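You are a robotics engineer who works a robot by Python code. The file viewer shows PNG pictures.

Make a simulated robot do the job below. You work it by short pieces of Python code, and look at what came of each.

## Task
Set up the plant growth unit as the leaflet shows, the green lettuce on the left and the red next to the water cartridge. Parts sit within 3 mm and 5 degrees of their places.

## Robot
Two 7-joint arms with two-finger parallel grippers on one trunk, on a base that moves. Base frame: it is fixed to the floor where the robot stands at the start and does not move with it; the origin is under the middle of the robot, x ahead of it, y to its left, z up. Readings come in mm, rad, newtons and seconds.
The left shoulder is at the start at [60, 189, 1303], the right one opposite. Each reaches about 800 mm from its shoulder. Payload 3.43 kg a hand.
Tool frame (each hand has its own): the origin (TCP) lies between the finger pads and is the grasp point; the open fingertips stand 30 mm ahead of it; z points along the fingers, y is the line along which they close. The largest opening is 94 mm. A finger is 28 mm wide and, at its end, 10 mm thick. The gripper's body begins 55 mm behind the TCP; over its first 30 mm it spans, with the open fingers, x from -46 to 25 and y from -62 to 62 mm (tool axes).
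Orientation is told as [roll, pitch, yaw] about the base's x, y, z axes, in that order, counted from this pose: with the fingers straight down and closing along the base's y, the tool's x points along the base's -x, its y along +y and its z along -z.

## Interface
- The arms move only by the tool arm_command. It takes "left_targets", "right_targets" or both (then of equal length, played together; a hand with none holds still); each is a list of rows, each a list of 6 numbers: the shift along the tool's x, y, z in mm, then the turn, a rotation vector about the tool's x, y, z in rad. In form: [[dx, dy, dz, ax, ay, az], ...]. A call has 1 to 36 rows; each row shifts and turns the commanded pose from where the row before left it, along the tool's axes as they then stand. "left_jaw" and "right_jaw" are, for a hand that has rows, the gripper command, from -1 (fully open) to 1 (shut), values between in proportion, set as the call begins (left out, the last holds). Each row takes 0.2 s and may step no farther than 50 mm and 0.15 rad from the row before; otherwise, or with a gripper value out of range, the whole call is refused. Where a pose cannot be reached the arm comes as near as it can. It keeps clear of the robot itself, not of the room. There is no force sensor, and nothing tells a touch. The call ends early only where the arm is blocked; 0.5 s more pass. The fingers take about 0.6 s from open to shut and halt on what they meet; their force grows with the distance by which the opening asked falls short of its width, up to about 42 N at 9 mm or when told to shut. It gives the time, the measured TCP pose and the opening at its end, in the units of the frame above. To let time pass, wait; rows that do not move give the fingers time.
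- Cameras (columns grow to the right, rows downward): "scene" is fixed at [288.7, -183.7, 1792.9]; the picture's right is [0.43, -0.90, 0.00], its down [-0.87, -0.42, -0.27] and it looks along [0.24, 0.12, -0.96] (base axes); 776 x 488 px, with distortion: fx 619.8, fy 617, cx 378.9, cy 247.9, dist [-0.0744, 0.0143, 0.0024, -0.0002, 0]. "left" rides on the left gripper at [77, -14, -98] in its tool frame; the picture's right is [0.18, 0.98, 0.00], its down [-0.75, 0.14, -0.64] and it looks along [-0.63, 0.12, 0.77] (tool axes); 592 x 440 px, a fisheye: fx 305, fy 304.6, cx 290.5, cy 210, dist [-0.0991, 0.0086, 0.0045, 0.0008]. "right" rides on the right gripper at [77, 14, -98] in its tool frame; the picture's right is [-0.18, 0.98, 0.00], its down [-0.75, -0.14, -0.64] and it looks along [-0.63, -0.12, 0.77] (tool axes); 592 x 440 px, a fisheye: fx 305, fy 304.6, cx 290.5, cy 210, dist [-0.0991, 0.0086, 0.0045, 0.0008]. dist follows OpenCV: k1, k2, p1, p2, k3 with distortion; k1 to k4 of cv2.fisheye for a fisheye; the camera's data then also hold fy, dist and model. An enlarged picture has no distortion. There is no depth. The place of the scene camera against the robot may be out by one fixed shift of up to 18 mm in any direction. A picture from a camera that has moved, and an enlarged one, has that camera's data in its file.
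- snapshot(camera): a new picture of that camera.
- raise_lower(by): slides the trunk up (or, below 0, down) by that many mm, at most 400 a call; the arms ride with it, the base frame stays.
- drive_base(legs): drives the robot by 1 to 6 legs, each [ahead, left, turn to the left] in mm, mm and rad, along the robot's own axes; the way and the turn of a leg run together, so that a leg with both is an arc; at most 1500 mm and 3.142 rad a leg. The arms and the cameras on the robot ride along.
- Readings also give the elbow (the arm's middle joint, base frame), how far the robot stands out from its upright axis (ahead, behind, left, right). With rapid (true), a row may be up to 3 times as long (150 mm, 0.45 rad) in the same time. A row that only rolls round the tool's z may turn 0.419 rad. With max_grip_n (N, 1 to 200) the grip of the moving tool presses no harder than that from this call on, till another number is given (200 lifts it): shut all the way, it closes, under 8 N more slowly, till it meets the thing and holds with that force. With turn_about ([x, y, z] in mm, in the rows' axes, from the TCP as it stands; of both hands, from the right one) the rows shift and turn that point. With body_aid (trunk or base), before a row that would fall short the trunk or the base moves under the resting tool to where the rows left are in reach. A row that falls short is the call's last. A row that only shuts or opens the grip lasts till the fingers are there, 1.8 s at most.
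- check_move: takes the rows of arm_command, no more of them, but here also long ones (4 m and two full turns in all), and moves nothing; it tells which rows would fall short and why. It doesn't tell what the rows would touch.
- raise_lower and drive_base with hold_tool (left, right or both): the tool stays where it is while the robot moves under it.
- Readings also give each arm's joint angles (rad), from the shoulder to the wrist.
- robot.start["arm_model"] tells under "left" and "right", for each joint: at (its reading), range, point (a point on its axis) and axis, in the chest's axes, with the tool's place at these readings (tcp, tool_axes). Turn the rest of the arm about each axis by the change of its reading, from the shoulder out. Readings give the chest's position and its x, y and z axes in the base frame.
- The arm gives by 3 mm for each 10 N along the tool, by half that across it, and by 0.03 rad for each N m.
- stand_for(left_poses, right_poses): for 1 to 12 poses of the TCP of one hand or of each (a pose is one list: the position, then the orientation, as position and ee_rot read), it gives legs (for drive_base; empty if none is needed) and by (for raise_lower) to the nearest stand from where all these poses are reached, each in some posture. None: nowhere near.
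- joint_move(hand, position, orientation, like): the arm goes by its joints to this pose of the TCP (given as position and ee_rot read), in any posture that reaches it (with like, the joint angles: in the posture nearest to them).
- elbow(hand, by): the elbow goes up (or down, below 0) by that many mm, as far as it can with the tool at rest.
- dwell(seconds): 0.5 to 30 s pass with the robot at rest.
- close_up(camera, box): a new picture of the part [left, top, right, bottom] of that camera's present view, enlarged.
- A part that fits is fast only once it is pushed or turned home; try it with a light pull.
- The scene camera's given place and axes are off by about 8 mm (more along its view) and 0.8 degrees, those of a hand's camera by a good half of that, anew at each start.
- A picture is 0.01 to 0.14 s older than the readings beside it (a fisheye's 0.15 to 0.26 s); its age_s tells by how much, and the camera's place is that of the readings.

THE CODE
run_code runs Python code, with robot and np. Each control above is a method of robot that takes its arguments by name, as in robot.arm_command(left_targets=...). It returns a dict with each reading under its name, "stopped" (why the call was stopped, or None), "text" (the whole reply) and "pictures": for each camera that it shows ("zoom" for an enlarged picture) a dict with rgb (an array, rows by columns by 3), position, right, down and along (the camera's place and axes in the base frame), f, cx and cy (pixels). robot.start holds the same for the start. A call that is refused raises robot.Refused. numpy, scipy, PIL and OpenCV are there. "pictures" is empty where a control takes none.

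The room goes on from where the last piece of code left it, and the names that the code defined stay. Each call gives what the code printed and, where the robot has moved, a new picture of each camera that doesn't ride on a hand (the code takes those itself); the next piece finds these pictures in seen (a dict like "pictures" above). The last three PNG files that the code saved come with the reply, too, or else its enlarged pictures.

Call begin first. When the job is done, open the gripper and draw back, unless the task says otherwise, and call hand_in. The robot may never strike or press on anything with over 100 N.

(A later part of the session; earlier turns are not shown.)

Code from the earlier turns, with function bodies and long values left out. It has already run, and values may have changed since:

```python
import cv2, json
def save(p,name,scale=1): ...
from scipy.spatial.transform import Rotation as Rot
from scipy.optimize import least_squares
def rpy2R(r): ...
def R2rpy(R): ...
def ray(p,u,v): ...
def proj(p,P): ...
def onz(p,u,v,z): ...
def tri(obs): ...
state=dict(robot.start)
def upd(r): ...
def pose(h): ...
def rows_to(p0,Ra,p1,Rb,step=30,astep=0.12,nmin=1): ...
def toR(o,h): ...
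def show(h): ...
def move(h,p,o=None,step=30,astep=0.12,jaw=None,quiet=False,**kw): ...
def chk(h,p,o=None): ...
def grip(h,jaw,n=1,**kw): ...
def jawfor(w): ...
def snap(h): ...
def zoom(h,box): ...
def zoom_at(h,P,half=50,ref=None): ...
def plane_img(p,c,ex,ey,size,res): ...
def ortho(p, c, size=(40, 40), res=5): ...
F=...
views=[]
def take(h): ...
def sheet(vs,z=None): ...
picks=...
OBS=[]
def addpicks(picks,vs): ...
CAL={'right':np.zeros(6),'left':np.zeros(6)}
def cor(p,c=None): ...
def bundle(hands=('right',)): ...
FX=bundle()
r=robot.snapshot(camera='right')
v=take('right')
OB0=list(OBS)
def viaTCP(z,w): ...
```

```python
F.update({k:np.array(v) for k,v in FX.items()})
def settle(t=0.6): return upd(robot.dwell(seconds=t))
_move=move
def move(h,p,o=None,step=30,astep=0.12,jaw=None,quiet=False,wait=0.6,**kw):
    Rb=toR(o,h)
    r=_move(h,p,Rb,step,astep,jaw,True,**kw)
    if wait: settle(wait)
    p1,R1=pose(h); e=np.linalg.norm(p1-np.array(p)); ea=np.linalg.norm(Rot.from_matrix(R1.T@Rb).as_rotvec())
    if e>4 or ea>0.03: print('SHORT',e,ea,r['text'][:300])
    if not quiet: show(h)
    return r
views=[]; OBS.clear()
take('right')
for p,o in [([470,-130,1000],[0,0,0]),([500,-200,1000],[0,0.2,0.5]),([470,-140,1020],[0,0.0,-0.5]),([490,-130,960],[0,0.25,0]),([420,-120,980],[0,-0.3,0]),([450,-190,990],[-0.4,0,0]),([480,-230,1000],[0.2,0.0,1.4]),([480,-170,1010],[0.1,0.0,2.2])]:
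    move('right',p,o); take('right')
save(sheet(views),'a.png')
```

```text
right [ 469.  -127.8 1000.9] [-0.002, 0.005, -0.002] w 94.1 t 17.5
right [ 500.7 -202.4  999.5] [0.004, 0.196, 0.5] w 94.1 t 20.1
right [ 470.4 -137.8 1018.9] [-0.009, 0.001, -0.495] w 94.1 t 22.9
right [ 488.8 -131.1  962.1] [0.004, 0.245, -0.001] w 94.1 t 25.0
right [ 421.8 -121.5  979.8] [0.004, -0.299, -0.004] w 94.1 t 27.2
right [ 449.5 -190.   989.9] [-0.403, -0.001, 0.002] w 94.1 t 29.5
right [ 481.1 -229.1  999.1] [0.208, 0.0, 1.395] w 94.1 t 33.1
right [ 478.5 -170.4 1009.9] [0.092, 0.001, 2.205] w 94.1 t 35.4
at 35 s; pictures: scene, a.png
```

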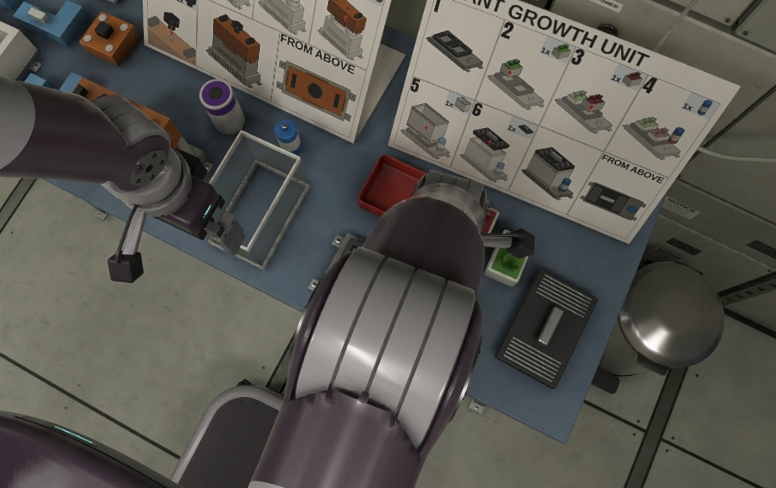

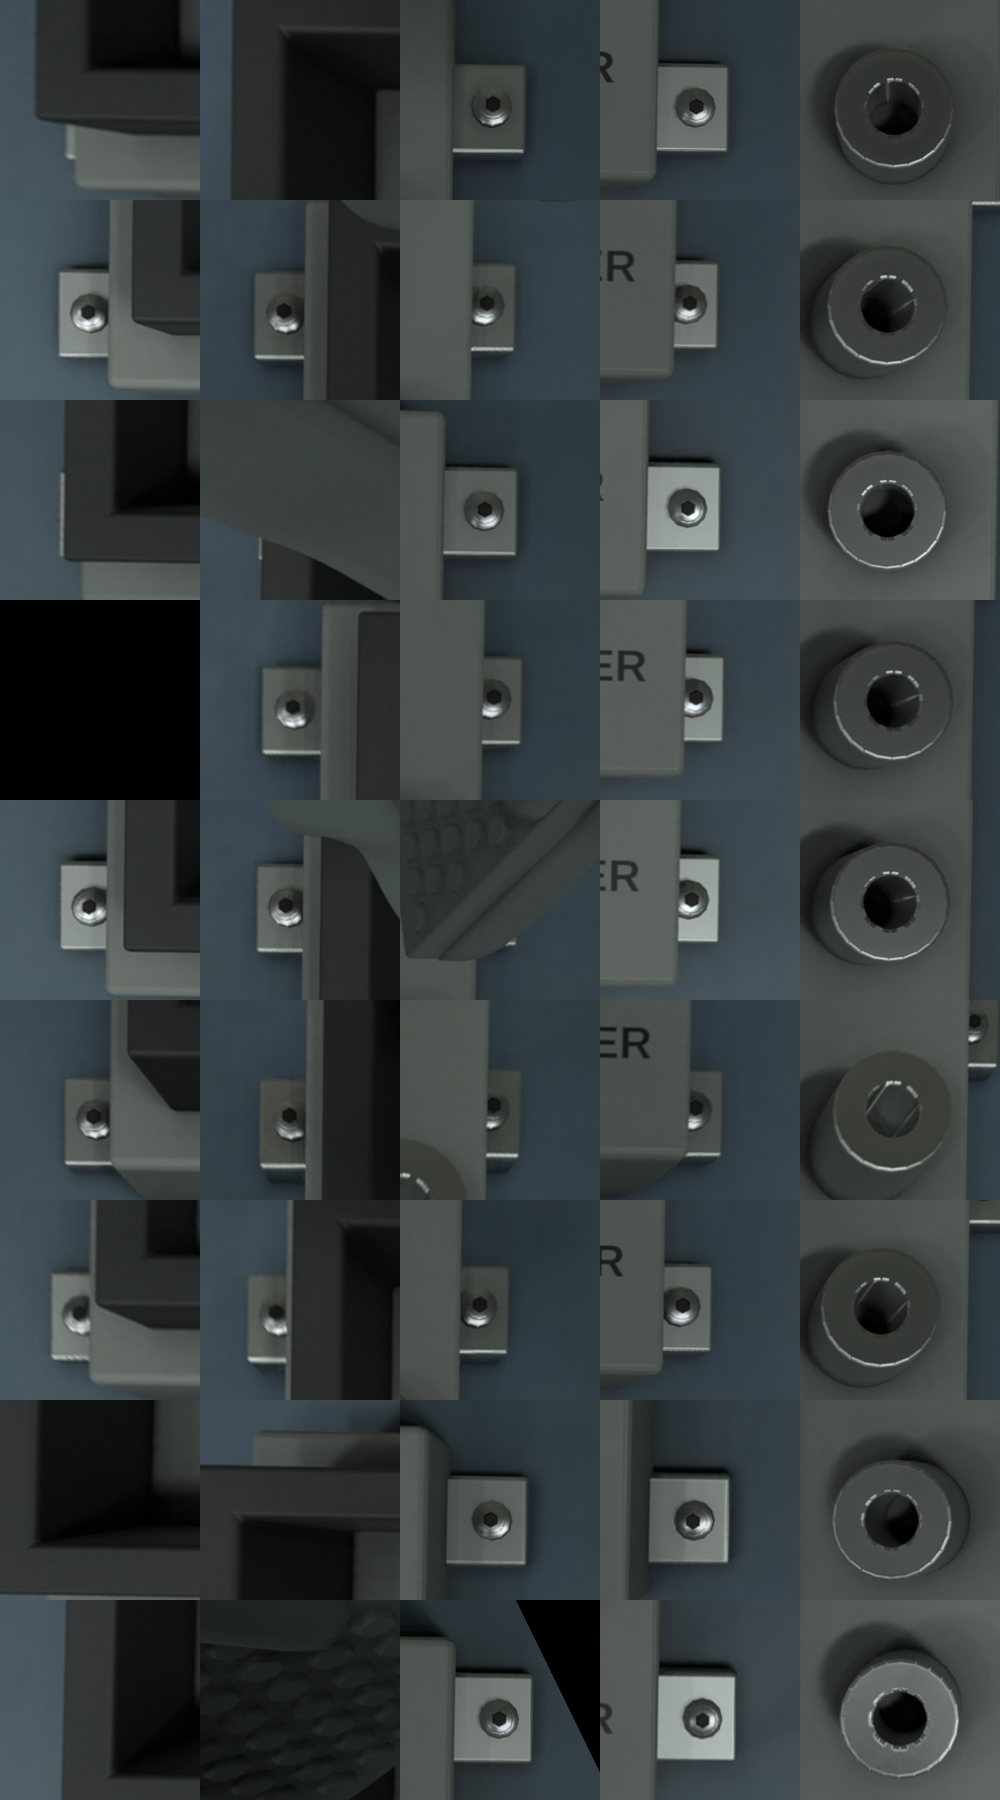

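```python
picks={0:{'s_fr':(493,104),'s_nr':(696,106),'hole':(894,108)},
1:{'s_nl':(88,311),'s_fl':(284,311),'s_fr':(486,302),'s_nr':(689,303),'hole':(887.5,305)},
2:{'s_fr':(484,509),'s_nr':(689,508),'hole':(887,509.5)},
3:{'s_fl':(292,707),'s_fr':(493,696),'s_nr':(695,696),'hole':(894,700)},
4:{'s_nl':(88,905),'s_fl':(285,905),'s_nr':(691,899),'hole':(890,901)},
5:{'s_nl':(93,1115),'s_fl':(289,1116),'s_fr':(493,1105),'s_nr':(695,1108),'hole':(892,1110)},
6:{'s_nl':(79,1312),'s_fl':(275,1312),'s_fr':(479,1304),'s_nr':(682,1305),'hole':(881,1307)},
7:{'s_fr':(490,1519),'s_nr':(692,1520),'hole':(891,1519)},
8:{'s_fr':(498,1718),'s_nr':(703,1719),'hole':(899,1719)}}
OBS.clear(); addpicks(picks,views)
OB0=list(OBS)
for w in (1,0.5,0):
    OBS[:]=[(viaTCP(o[0],w),)+o[1:] for o in OB0]; print('w',w); FX=bundle()
OBS[:]=OB0
for v in views:
    p=v['full']; print(p['R'].T@(p['position']-p['tcp']))
```

```text
w 1
right [0.23 0.27 1.19] [0.32 0.17 0.09] sd [0.86 0.62 1.2 ] [0.12 0.17 0.19]
hole [ 465.43 -213.42  851.72] [0.36 0.39 1.13]
s_fl [508.61  -5.56 826.58] [0.79 0.87 1.44]
s_fr [ 505.29 -246.23  825.21] [0.42 0.51 1.27]
s_nl [428.47  -4.36 826.3 ] [0.73 0.88 1.33]
s_nr [ 424.69 -244.99  824.8 ] [0.49 0.5  1.2 ]
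chi2 33.26770254765848 70
[[ 0.9   0.81  0.84 -1.17 -1.   -0.74 -0.52 -0.61  0.06  0.43  0.28 -0.47 -0.36 -0.27 -0.03 -0.03  0.06  0.6   0.51  0.89  0.81  0.23  0.16 -0.02
  -3.63 -2.46 -0.86 -0.93 -0.81  0.86  0.99  1.12 -1.54 -1.53 -1.46]
 [-0.95 -1.22 -0.92  0.17 -0.2  -0.36 -0.12 -0.27 -0.11 -0.2  -0.24  1.75  1.    1.07  1.11  0.3   0.14  0.53  0.39 -0.63 -0.23 -0.47 -0.6  -0.44
   1.84  0.88  0.79  1.16  0.85 -0.47 -1.22 -0.7   0.21  0.4   0.13]]
w 0.5
right [0.05 0.25 2.26] [0.35 0.2  0.19] sd [0.85 0.62 1.19] [0.12 0.17 0.19]
hole [ 465.51 -213.47  851.43] [0.36 0.39 1.13]
s_fl [508.89  -6.42 826.31] [0.78 0.87 1.43]
s_fr [ 505.24 -246.31  824.88] [0.42 0.51 1.27]
s_nl [429.05  -5.02 825.96] [0.72 0.88 1.33]
s_nr [ 424.83 -244.92  824.59] [0.49 0.5  1.2 ]
chi2 18.610673617725514 70
[[ 0.81  0.72  0.74 -0.86 -0.76 -0.64 -0.48 -0.52 -0.12  0.25  0.11 -0.05 -0.27 -0.3   0.02 -0.31 -0.23  0.27  0.19  0.74  0.7   0.45  0.43  0.19
  -2.47 -1.73 -0.65 -0.76 -0.59  0.11  0.07  0.31 -0.47 -0.54 -0.53]
 [-0.51 -0.63 -0.44  0.34  0.02 -0.14  0.05 -0.09  0.06 -0.04 -0.07  0.72  0.43  0.35  0.45 -0.06 -0.17  0.13  0.03 -0.18  0.07 -0.21 -0.19 -0.14
   0.55  0.02  0.21  0.45  0.25 -0.04 -0.62 -0.28  0.19  0.38  0.12]]
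w 0
right [-0.11  0.22  3.3 ] [0.39 0.22 0.3 ] sd [0.85 0.62 1.19] [0.12 0.17 0.2 ]
hole [ 465.59 -213.53  851.13] [0.36 0.39 1.13]
s_fl [509.17  -7.26 826.03] [0.78 0.87 1.43]
s_fr [ 505.19 -246.39  824.53] [0.42 0.51 1.27]
s_nl [429.63  -5.66 825.62] [0.72 0.87 1.33]
s_nr [ 424.97 -244.85  824.36] [0.48 0.5  1.2 ]
chi2 18.735511215094302 70
[[ 0.71  0.63  0.64 -0.54 -0.52 -0.54 -0.43 -0.44 -0.31  0.06 -0.06  0.38 -0.17 -0.33  0.07 -0.6  -0.52 -0.05 -0.12  0.61  0.6   0.69  0.71  0.42
  -1.33 -1.02 -0.44 -0.59 -0.38 -0.64 -0.86 -0.5   0.6   0.45  0.41]
 [-0.07 -0.05  0.04  0.51  0.24  0.08  0.21  0.1   0.22  0.12  0.1  -0.32 -0.14 -0.37 -0.21 -0.41 -0.47 -0.27 -0.32  0.27  0.36  0.05  0.21  0.16
  -0.74 -0.84 -0.38 -0.27 -0.34  0.39 -0.02  0.14  0.16  0.37  0.1 ]]
[ 77.36  14.77 -98.17]
[ 76.32  13.65 -97.35]
[ 76.63  14.74 -97.89]
[ 74.7   13.74 -97.85]
[ 75.4   14.35 -98.6 ]
[ 76.94  13.78 -98.17]
[ 75.51  14.41 -98.41]
[ 77.35  15.97 -98.93]
[ 77.42  12.86 -98.66]
at 35 s; pictures: none, as the robot has not moved
```

```python
OBS[:]=[(viaTCP(o[0],0.25),)+o[1:] for o in OB0]; FX=bundle(); F.update(FX)
def zoom_obj(h,pts,margin=8,ref=None):
    ref=ref or snap(h); uv=proj(cor(ref),pts); H,W=ref['rgb'].shape[:2]
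    lo=uv.min(0)-margin; hi=uv.max(0)+margin; c=(lo+hi)/2; half=min(max((hi-lo).max()/2,40),H/2-1)
    l=np.clip(c[0]-half,0,W-2*half); t=np.clip(c[1]-half,0,H-2*half)
    z=zoom(h,[l,t,l+2*half,t+2*half])
    return cor(viaTCP(z,0.25)) if h!='scene' else z
def boxpts(c,s,yaw=0):
    Rz=Rot.from_euler('z',yaw).as_matrix()
    return np.array([np.array(c)+Rz@(np.array([a,b,d])*np.array(s)/2) for d in(-1,1) for a,b in((-1,-1),(-1,1),(1,1),(1,-1))])
move('right',[490,-110,990],[0,0.1,0])
T1=[zoom_obj('right',boxpts([468,y,850],[100,85,10])) for y in(-60,-140)]
move('right',[540,-230,990],[0,0.05,0])
P1=zoom_obj('right',boxpts([612,-230,850],[95,125,50]))
T2=zoom_obj('right',boxpts([468,-140,850],[100,85,10]))
save(np.hstack([T1[0]['rgb'],T1[1]['rgb']]),'a.png'); save(np.hstack([P1['rgb'],T2['rgb']]),'b.png')
```

```text
right [-0.03  0.24  2.78] [0.37 0.21 0.25] sd [0.85 0.62 1.19] [0.12 0.17 0.2 ]
hole [ 465.55 -213.5   851.28] [0.36 0.39 1.13]
s_fl [509.03  -6.84 826.17] [0.78 0.87 1.43]
s_fr [ 505.22 -246.35  824.71] [0.42 0.51 1.27]
s_nl [429.34  -5.34 825.79] [0.72 0.88 1.33]
s_nr [ 424.9  -244.88  824.48] [0.49 0.5  1.2 ]
chi2 16.818937674201738 70
[[ 0.76  0.67  0.69 -0.7  -0.64 -0.59 -0.45 -0.48 -0.21  0.15  0.03  0.17 -0.22 -0.31  0.04 -0.46 -0.38  0.11  0.03  0.67  0.65  0.57  0.57  0.3
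  -1.9  -1.38 -0.54 -0.67 -0.48 -0.26 -0.39 -0.1   0.07 -0.04 -0.06]
 [-0.29 -0.34 -0.2   0.43  0.13 -0.03  0.13  0.01  0.14  0.04  0.01  0.2   0.14 -0.01  0.12 -0.23 -0.32 -0.07 -0.15  0.05  0.22 -0.08  0.01  0.01
  -0.09 -0.41 -0.08  0.09 -0.04  0.18 -0.32 -0.07  0.17  0.37  0.11]]
right [ 491.5 -109.4  990.1] [-0.004, 0.099, -0.004] w 94.1 t 40.4
right [ 538.3 -231.1  989.2] [0.0, 0.053, 0.001] w 94.1 t 42.6
at 43 s; pictures: scene, a.png, b.png
```

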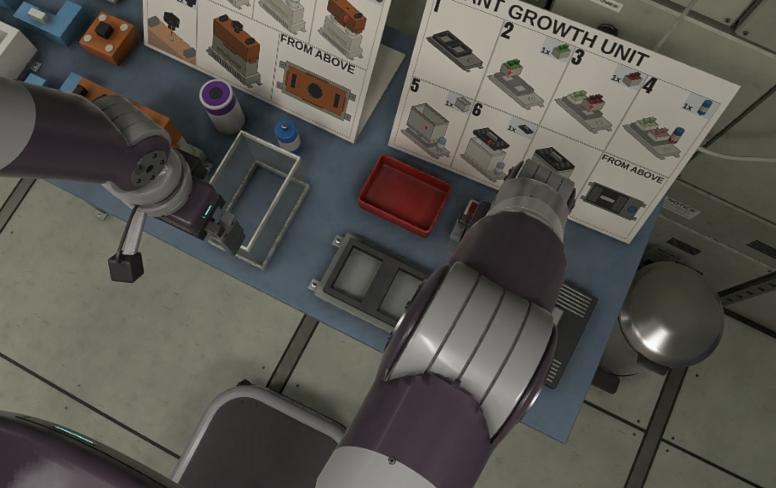

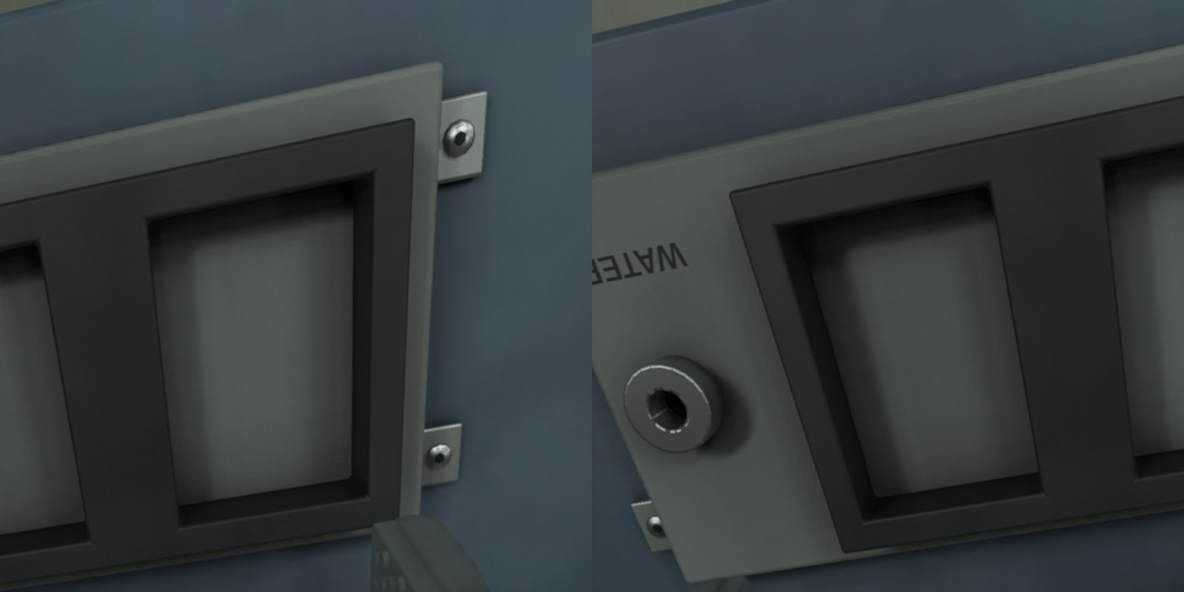

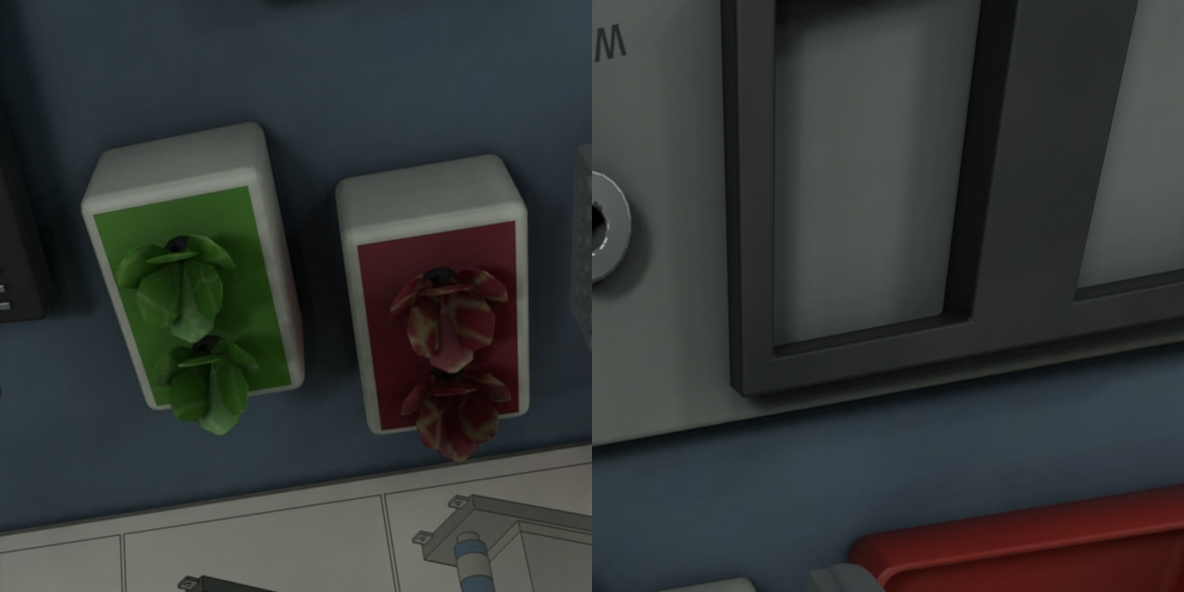

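```python
print('far right inner',tri([(T1[1],862-592,522),(T2,773-592,357)]))
print('far left inner',tri([(T1[1],1044-592,493),(T2,973-592,319)]))
print('far outer',tri([(T1[1],843-592,552),(T2,743-592,394)]))
print('floor',tri([(T1[1],1038-592,473),(T2,943-592,313)]))
print('left well far right',tri([(T1[0],181,527),(T2,1075-592,302)]))
move('right',[570,-300,980],[0,0.05,0.6])
P2=zoom_obj('right',boxpts([612,-230,850],[95,125,50]))
save(P2,'b.png',1.5); save(P1,'a.png',1.5)
```

```text
far right inner (array([ 503.29, -166.55,  861.96]), array([0.3, 0.3]))
far left inner (array([ 504.23, -114.12,  861.99]), array([0.33, 0.33]))
far outer (array([ 511.1 , -174.91,  861.67]), array([0.38, 0.38]))
floor (array([ 503.4 , -116.  ,  846.98]), array([0.18, 0.18]))
left well far right (array([505.18, -88.22, 861.39]), array([0.17, 0.17]))
right [ 569.6 -299.6  980.7] [0.0, 0.052, 0.6] w 94.1 t 45.0
at 45 s; pictures: scene, b.png, a.png
```

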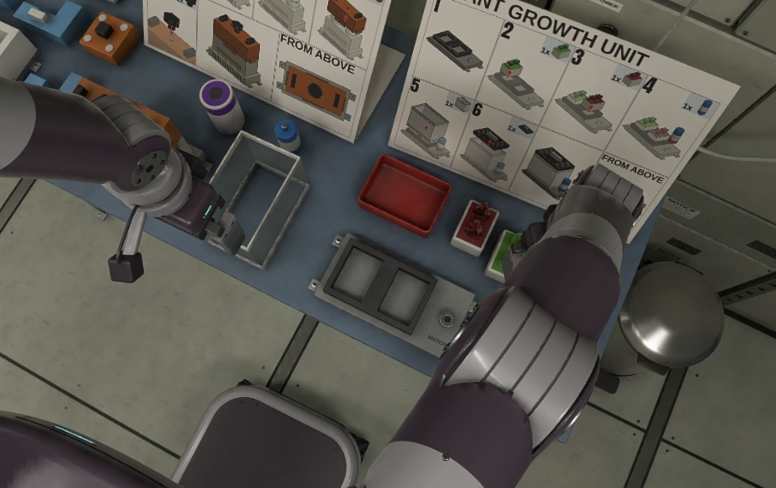

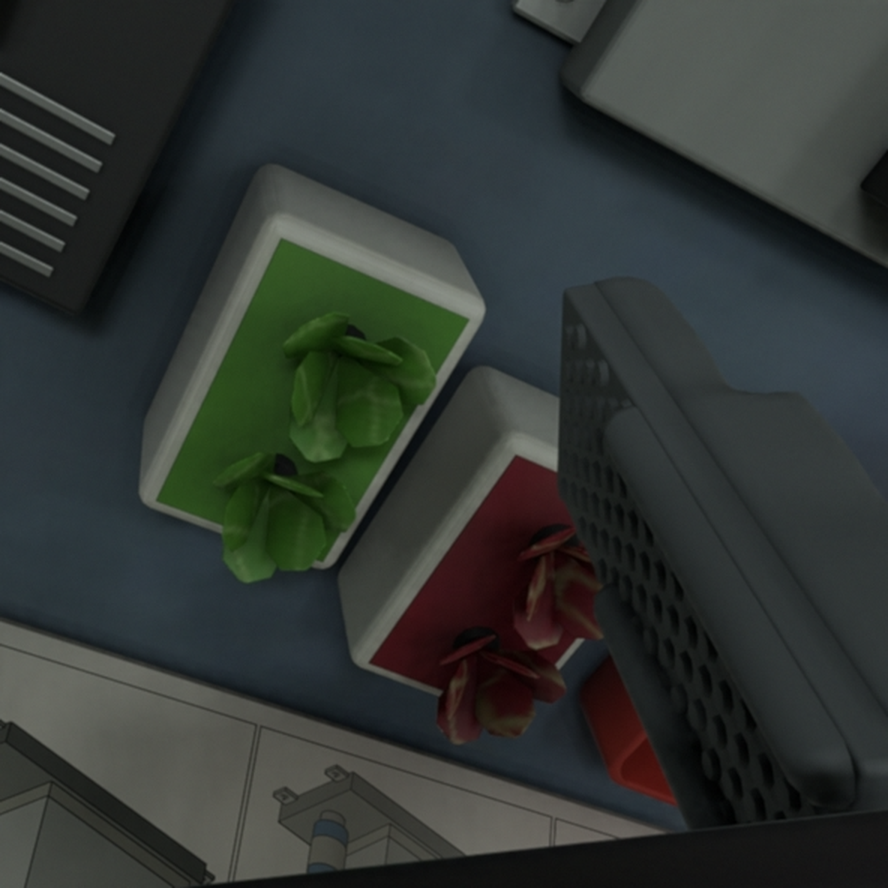

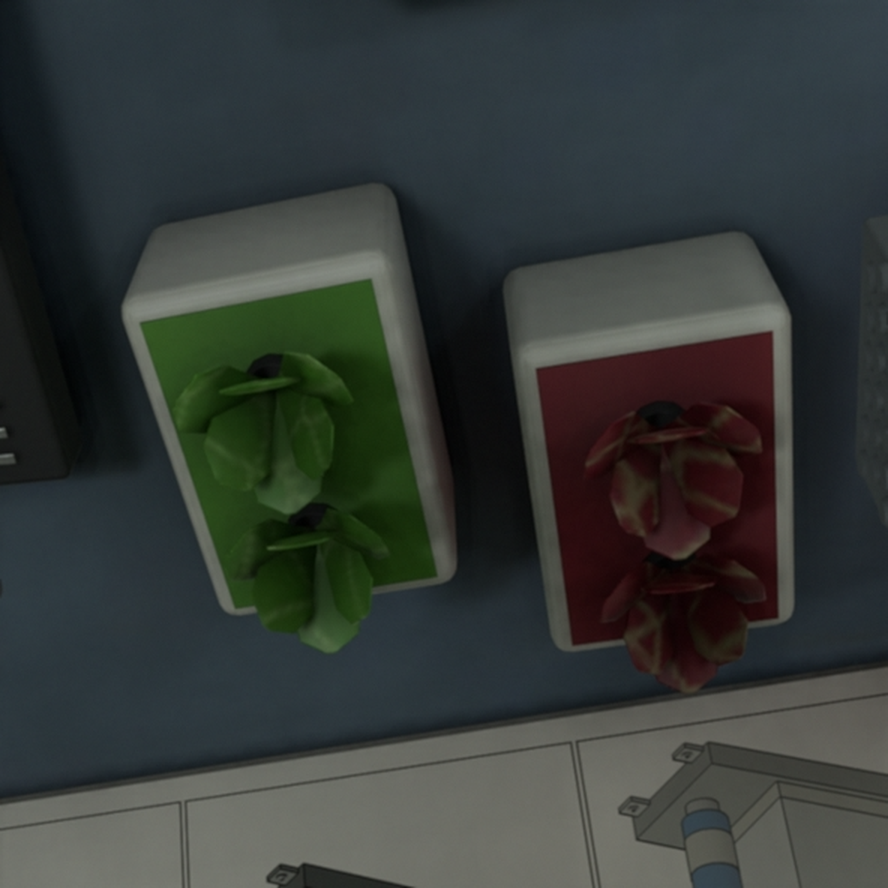

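```python
def sc(p,x,y,s=1.5): return (p,(x+.5)/s-.5,(y+.5)/s-.5)
for n,a,b in [('g nr',(141,323),(282,238)),('g nl',(372,279),(469,319)),('g fr',(236,608),(157,501)),('r nr',(537,368),(516,456)),('r fr',(573,645),(369,664)),('leaf',(330,651),(250,582))]:
    print(n,tri([sc(P1,*a),sc(P2,*b)]))
def grid(p,c,size=(120,120),res=6,stepmm=10,gain=1.6):
    im=np.clip(ortho(p,c,size,res).astype(float)*gain,0,255).astype(np.uint8).copy(); h,w=im.shape[:2]
    for y in np.arange(np.ceil((c[1]-size[0]/2)/stepmm)*stepmm,c[1]+size[0]/2,stepmm):
        u=int(round((w-1)/2-(y-c[1])*res)); im[::4,u:u+1]=(255,255,0); cv2.putText(im,'%d'%y,(u-14,12),0,0.38,(255,255,255),1)
    for x in np.arange(np.ceil((c[0]-size[1]/2)/stepmm)*stepmm,c[0]+size[1]/2,stepmm):
        v=int(round((h-1)/2-(x-c[0])*res)); im[v:v+1,::4]=(255,255,0); cv2.putText(im,'%d'%x,(0,v-2),0,0.38,(255,255,255),1)
    return im
save(np.hstack([grid(T1[0],[468,-60,861.7],(90,110),7),grid(T1[1],[468,-140,861.7],(90,110),7)]),'a.png')
for n,p,pts in [('L',T1[0],[(146,218),(376,170),(370,496),(181,527),(413,119)]),('R',T1[1],[(774-592,225),(991-592,181),(1044-592,493),(862-592,522),(730-592,192),(843-592,552)])]:
    print(n,np.array([onz(p,u,v,861.7) for u,v in pts]))
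```

```text
g nr (array([ 563.04, -281.52,  860.55]), array([0.45, 0.45]))
g nl (array([ 562.73, -239.61,  859.56]), array([0.45, 0.45]))
g fr (array([ 626.72, -280.36,  860.97]), array([0.58, 0.58]))
r nr (array([ 585.1 , -213.37,  859.36]), array([0.33, 0.33]))
r fr (array([ 648.92, -213.73,  860.14]), array([0.55, 0.55]))
leaf (array([ 624.79, -259.25,  882.38]), array([0.5, 0.5]))
L [[431.02 -87.06 861.7 ]
 [431.84 -34.85 861.7 ]
 [505.97 -36.13 861.7 ]
 [505.24 -88.17 861.7 ]
 [424.09 -26.99 861.7 ]]
R [[ 429.32 -164.83  861.7 ]
 [ 430.4  -112.43  861.7 ]
 [ 504.66 -114.05  861.7 ]
 [ 503.68 -166.56  861.7 ]
 [ 421.07 -172.54  861.7 ]
 [ 511.46 -174.8   861.7 ]]
at 45 s; pictures: a.png
```

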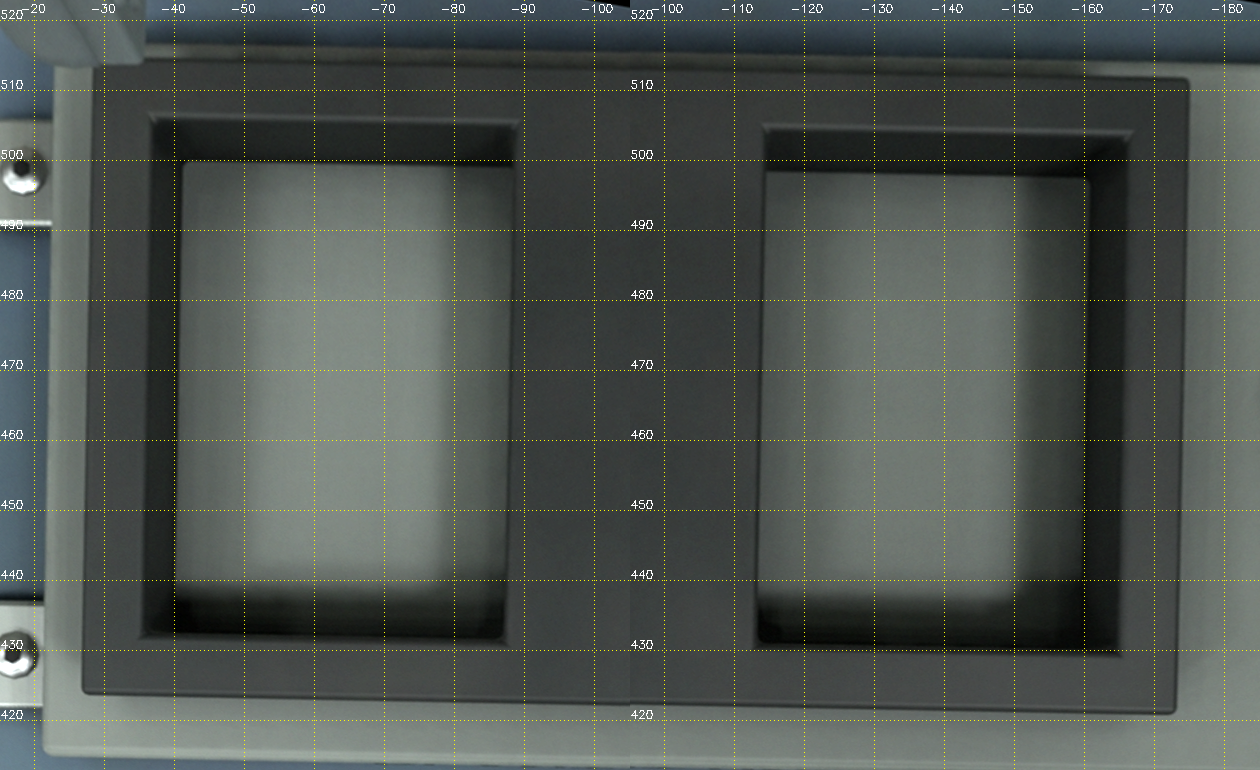

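```python
def rectfit(P):
    P=np.array(P)[:,:2]; c=P.mean(0) # order nr,nl,fl,fr
    ex=((P[2]-P[1])+(P[3]-P[0]))/2; ey=((P[1]-P[0])+(P[2]-P[3]))/2
    return c,np.linalg.norm(ex),np.linalg.norm(ey),np.degrees(np.arctan2(ex[1],ex[0])),np.degrees(np.arctan2(-ey[0],ey[1]))
print('green',rectfit([onz(*sc(P1,*a),860) for a in [(141,323),(372,279),(437,576),(236,608)]]))
print('red',rectfit([onz(*sc(P1,*a),860) for a in [(537,368),(773,331),(778,618),(573,645)]]))
move('right',[594.8,-260,930],[0,0,0.005],jaw=jawfor(58))
G1=zoom_obj('right',boxpts([595,-260,860],[90,90,60]))
save(G1,'a.png',1.5); save(snap('right'),'b.png',1.5)
```

```text
green (array([ 595.56, -260.08]), np.float64(64.3807020380265), np.float64(42.04222310856525), np.float64(0.814284018656856), np.float64(0.9554848994592051))
red (array([ 617.58, -192.46]), np.float64(64.59770309117573), np.float64(42.00598235326309), np.float64(-0.31086216492914204), np.float64(-0.40236369018994844))
right [ 595.9 -260.9  929.8] [0.002, -0.003, 0.003] w 58.0 t 47.1
at 47 s; pictures: scene, a.png, b.png
```

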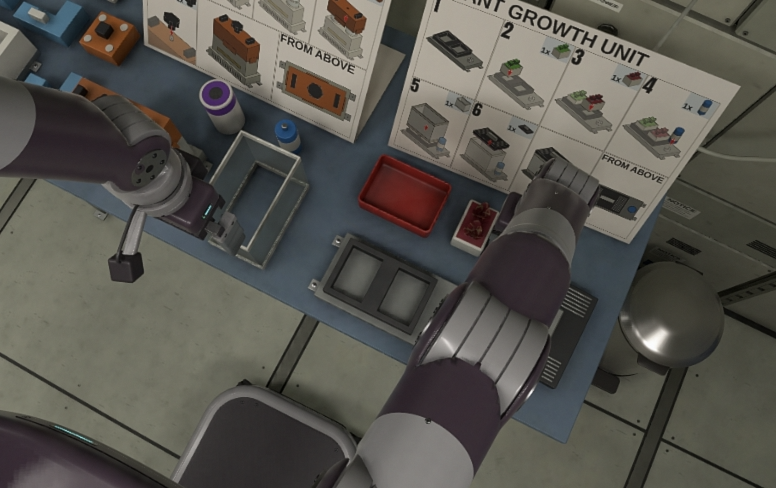

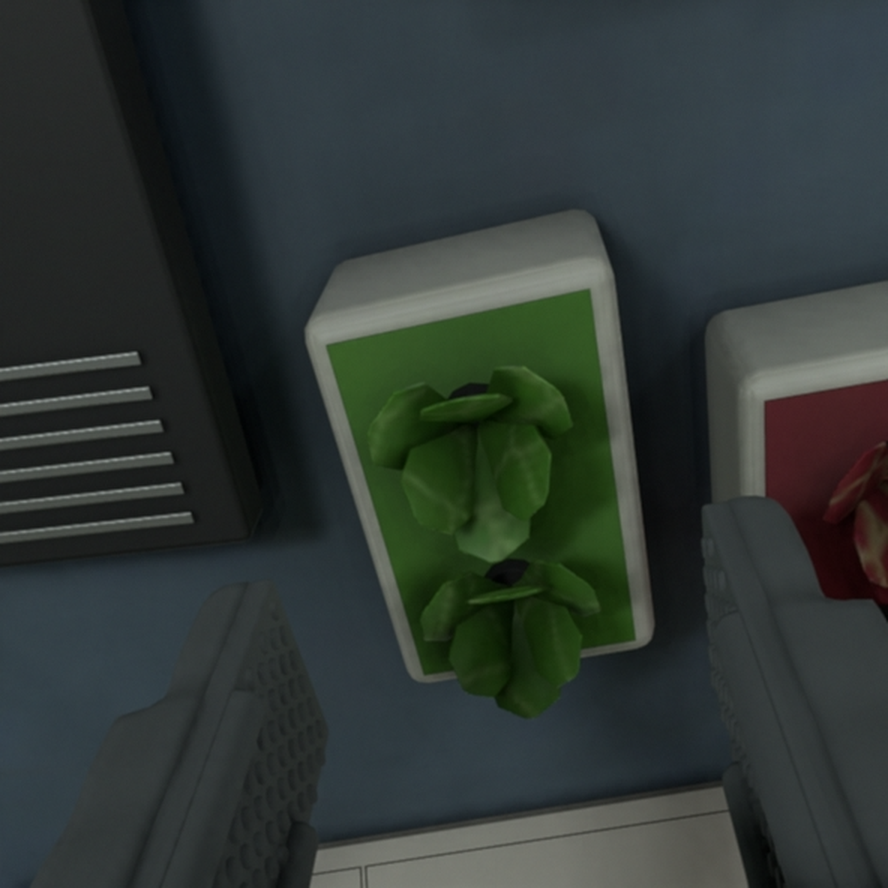

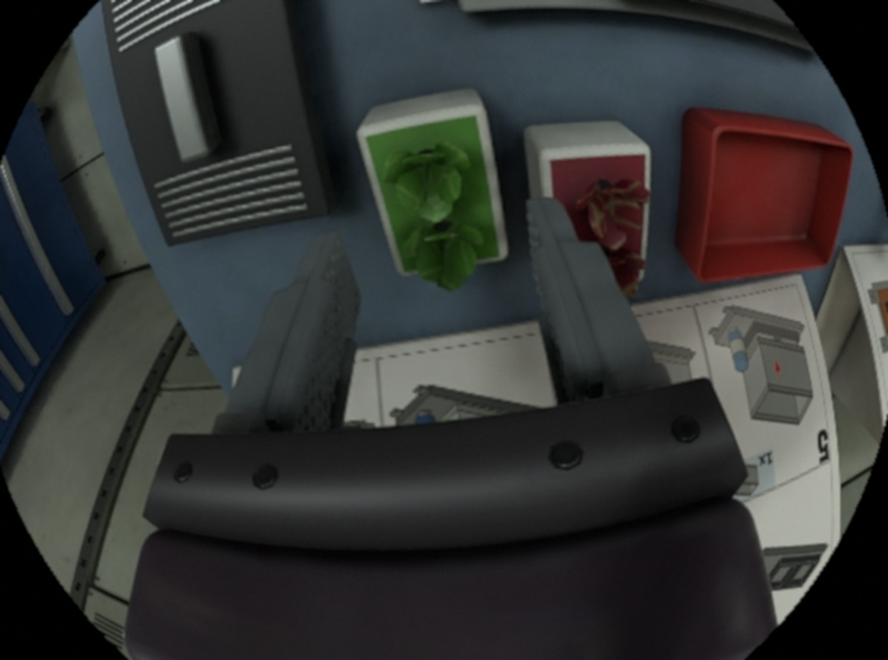

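```python
def overlay(p,polys,scale=1.5,gain=1.3,closed=True):
    im=cv2.resize(np.clip(p['rgb']*gain,0,255).astype(np.uint8),None,fx=scale,fy=scale,interpolation=cv2.INTER_CUBIC)
    cols=[(255,255,0),(0,255,255),(255,0,255),(255,128,0),(255,255,255)]
    for i,P in enumerate(polys):
        P=np.array(P,float); Q=np.vstack([P,P[:1]]) if closed else P
        D=np.vstack([np.linspace(Q[j],Q[j+1],8) for j in range(len(Q)-1)]) if len(P)>1 else P
        uv=(proj(p,D)+.5)*scale-.5
        if len(P)==1: cv2.drawMarker(im,tuple(int(round(x)) for x in uv[0]),cols[i%5],cv2.MARKER_CROSS,10,1)
        else: cv2.polylines(im,[np.round(uv*16).astype(np.int32)],False,cols[i%5],1,cv2.LINE_AA,4)
    return im
def rect(c,s,yaw=0): return boxpts(c,[s[0],s[1],0],yaw)[:4]
def camtcp(p): # tool pose consistent with the (corrected) camera of picture p
    h=p['hand']; return np.array(p['position'])-p['R']@(np.array([77,14 if h=='right' else -14,-98.])+CAL[h][:3]),p['R']
def tips(p,w):
    t,R=camtcp(p)
    return [[t+R@np.array([x,s*y,30]) for x,y in((-14,w/2),(14,w/2),(14,w/2+10),(-14,w/2+10))] for s in(-1,1)]
g=rectfit([onz(*sc(G1,*a),860) for a in [(326,346),(590,289),(636,640),(425,675)]]); print(g)
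save(overlay(G1,tips(G1,58)+[rect([*g[0],860],(70,48),np.radians(g[3]))]),'a.png')
move('right',[g[0][0],g[0][1],895],[0,0,0.015],step=15)
G2=zoom_obj('right',boxpts([595,-260,860],[90,90,60]))
save(overlay(G2,tips(G2,58)+[rect([*g[0],860],(70,48),np.radians(g[3]))]),'b.png'); print(camtcp(G2)[0])
```

```text
(array([ 595.66, -260.38]), np.float64(64.52322348170699), np.float64(42.1547162766689), np.float64(1.0448514143455727), np.float64(0.9762007057048848))
right [ 595.4 -259.3  895.9] [0.002, -0.003, 0.014] w 58.0 t 48.8
[ 597.26 -259.39  895.6 ]
at 49 s; pictures: scene, a.png, b.png
```

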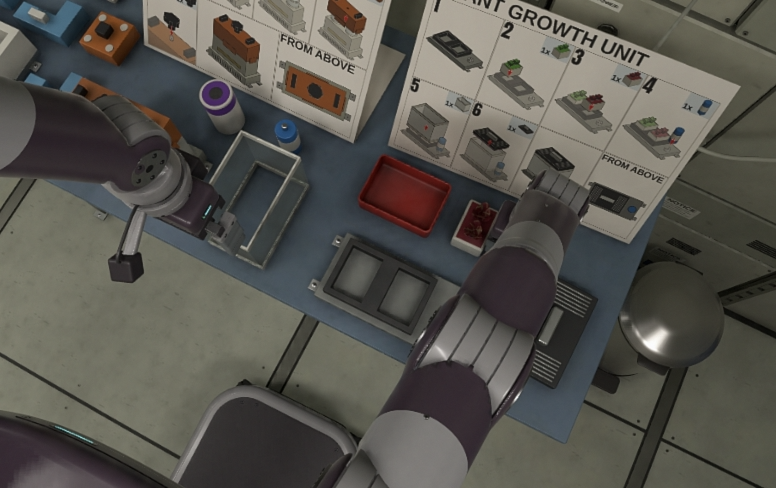

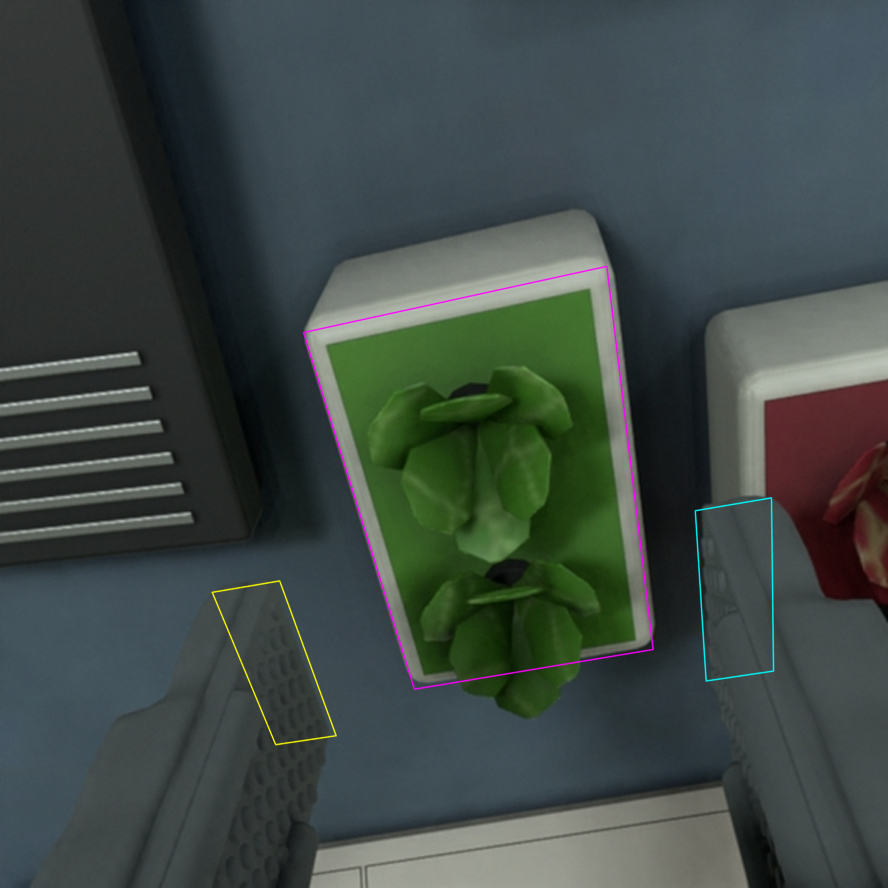

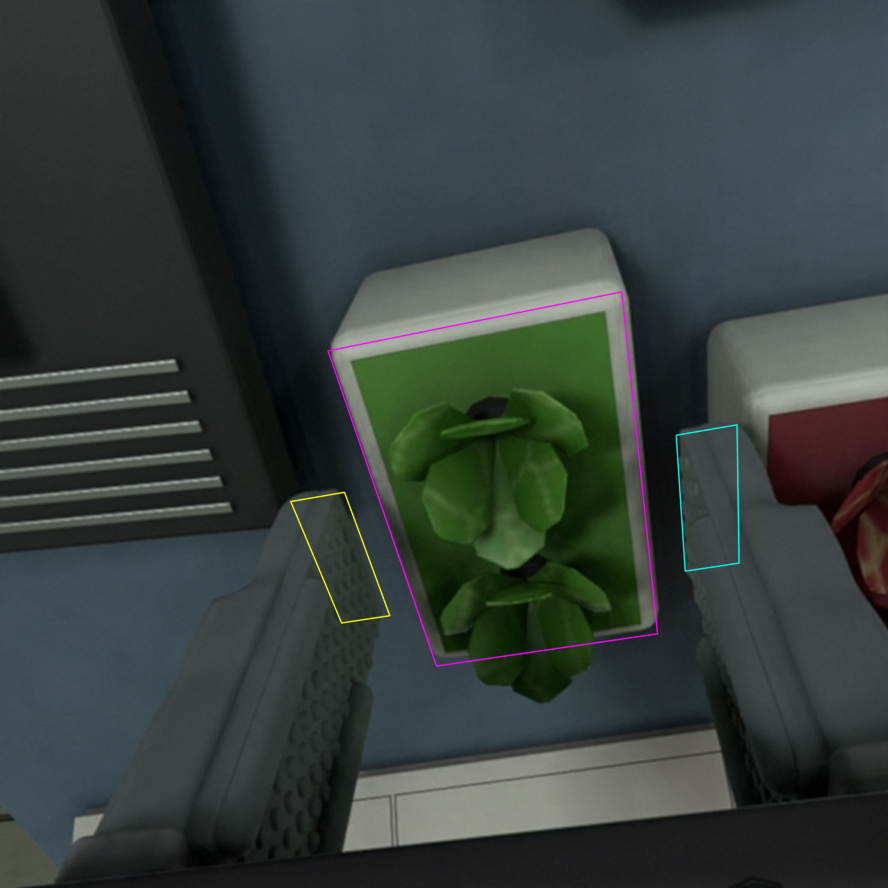

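```python
move('right',[595.0,-260.4,874],[0,0,0.017],step=8,jaw=jawfor(55))
grip('right',1,n=1,max_grip_n=20); settle(); show('right')
G3=zoom_obj('right',boxpts([595,-260,860],[90,90,60]))
save(overlay(G3,[rect([*g[0],860],(64.4,42),np.radians(g[3]))]),'a.png'); print(camtcp(G3)[0])
p,R=pose('right')
move('right',p+[0,0,25],step=10)
move('right',p+[0,0,75],step=25)
G4=zoom_obj('right',boxpts([595,-260,935],[90,90,60]))
def totool(p,P): t,R=camtcp(p); return (np.array(P)-t)@R
def fromtool(p,P): t,R=camtcp(p); return np.array(P)@R.T+t
lab=totool(G3,rect([*g[0],860],(64.4,42),np.radians(g[3])))
save(overlay(G4,[fromtool(G4,lab)]),'b.png'); print(lab)
```

```text
right [ 595.  -260.3  873. ] [-0.003, 0.002, 0.024] w 55.0 t 50.4
right [ 594.9 -260.1  873.3] [-0.003, 0.004, 0.024] w 49.6 t 51.5
right [ 594.9 -260.2  873.3] [-0.003, 0.006, 0.024] w 49.6 t 52.1
[ 595.52 -260.92  873.06]
right [ 597.  -261.3  896.3] [-0.002, 0.006, 0.024] w 49.6 t 53.6
right [ 594.7 -258.9  949.7] [-0.002, 0.006, 0.024] w 49.6 t 55.6
[[ 32.09 -20.24  13.32]
 [ 31.85  21.75  13.19]
 [-32.55  21.38  12.8 ]
 [-32.31 -20.62  12.93]]
at 56 s; pictures: scene, a.png, b.png
```

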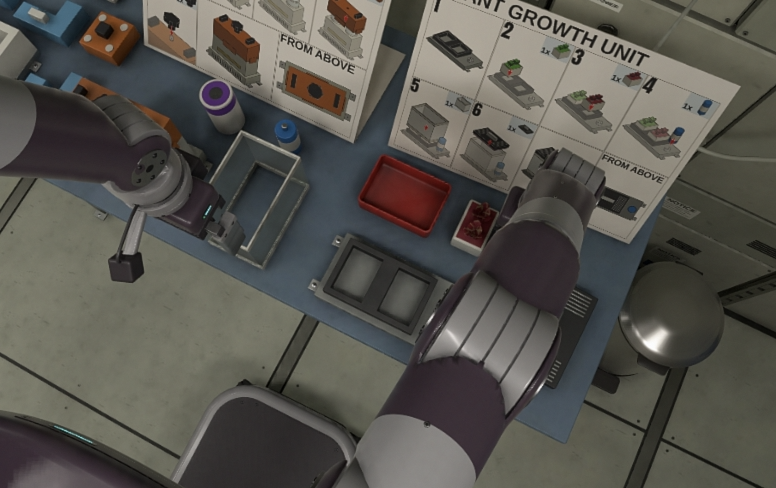

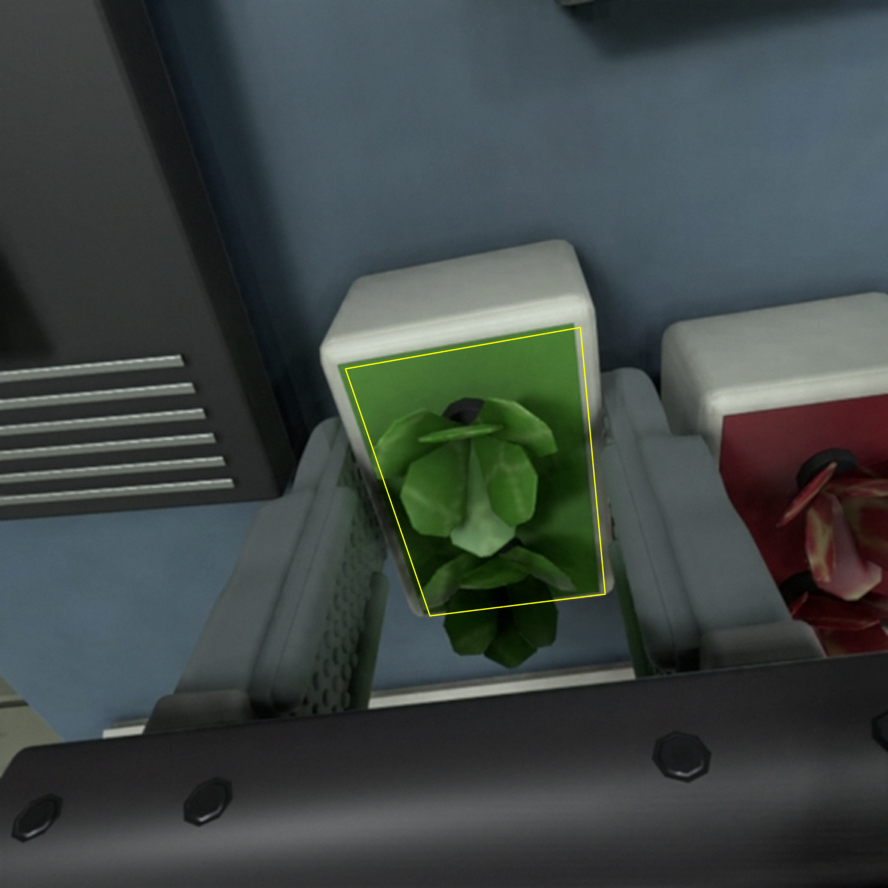

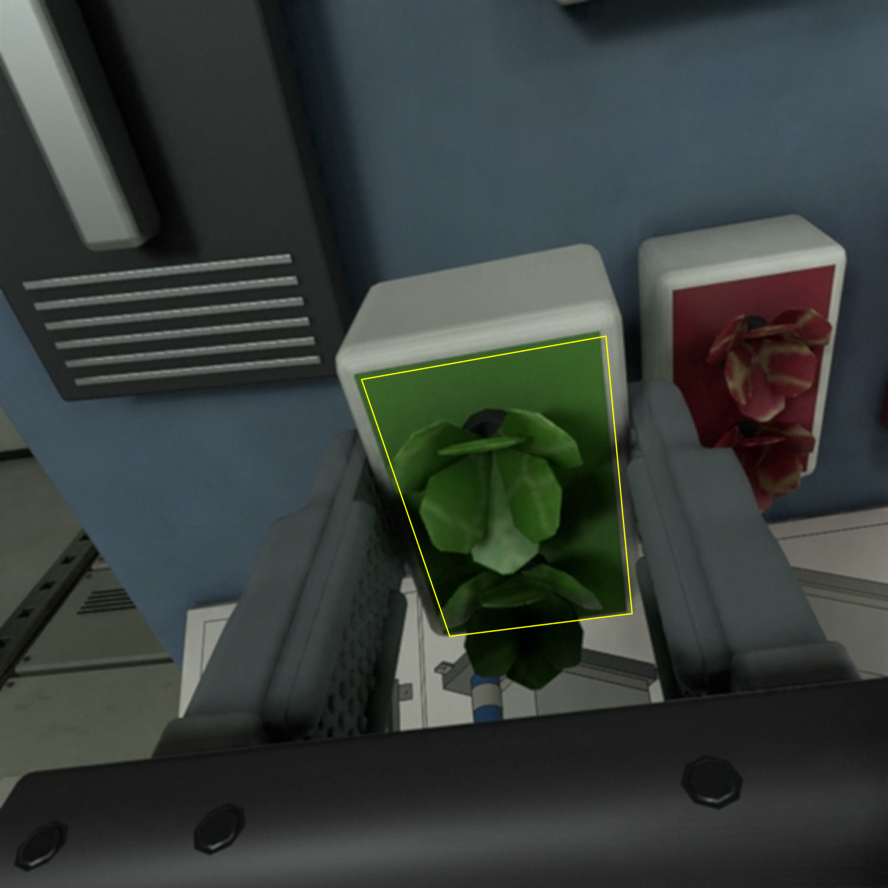

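```python
def rel(h,dp,dr=(0,0,0),step=10,astep=0.1,jaw=None,wait=0.6,**kw):
    p,R=pose(h); return move(h,p+np.array(dp,float),Rot.from_rotvec(dr).as_matrix()@R,step,astep,jaw,wait=wait,**kw)
def onplane_tool(p,u,v,zt):
    t,R=camtcp(p); o,d=ray(p,u,v); o=(o-t)@R; d=d@R; return o+d*(zt-o[2])/d[2]
labg=np.array([onplane_tool(*sc(G4,*a),13.1) for a in [(354,375),(599,333),(625,611)]]); print(labg)
YB=np.radians(-1.1); WL=np.array([468.5,-61.55,861.7]); WR=np.array([467.0,-139.5,861.7])
move('right',[520,-140,955],[0,0,YB],wait=0)
move('right',[468.8,-61.3,945],[0,0,YB])
move('right',[468.8,-61.3,922],[0,0,YB],step=12)
H1=zoom_obj('right',boxpts([455,-61,870],[70,80,40]))
potT=lambda c:[rect([c[0],c[1],c[2]+dz],(72,50)) for dz in(0,40)]
cg=np.array([0.4,-0.2,13.1])
save(overlay(H1,[rect(WL,(74,52),YB)]+[fromtool(H1,q) for q in potT(cg)],gain=1.6),'a.png'); print(camtcp(H1)[0]); save(np.clip(H1['rgb']*1.7,0,255).astype(np.uint8),'b.png',1.5)
```

```text
[[ 33.12 -21.12  13.1 ]
 [ 32.55  20.77  13.1 ]
 [-31.89  20.02  13.1 ]]
right [ 519.2 -140.3  955.3] [-0.003, -0.001, -0.026] w 49.6 t 57.2
right [469.8 -60.1 944.3] [-0.002, -0.001, -0.02] w 49.6 t 59.1
right [466.5 -61.6 922.8] [-0.002, -0.001, -0.02] w 49.6 t 60.5
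[467.85 -60.13 921.75]
at 60 s; pictures: scene, a.png, b.png
```

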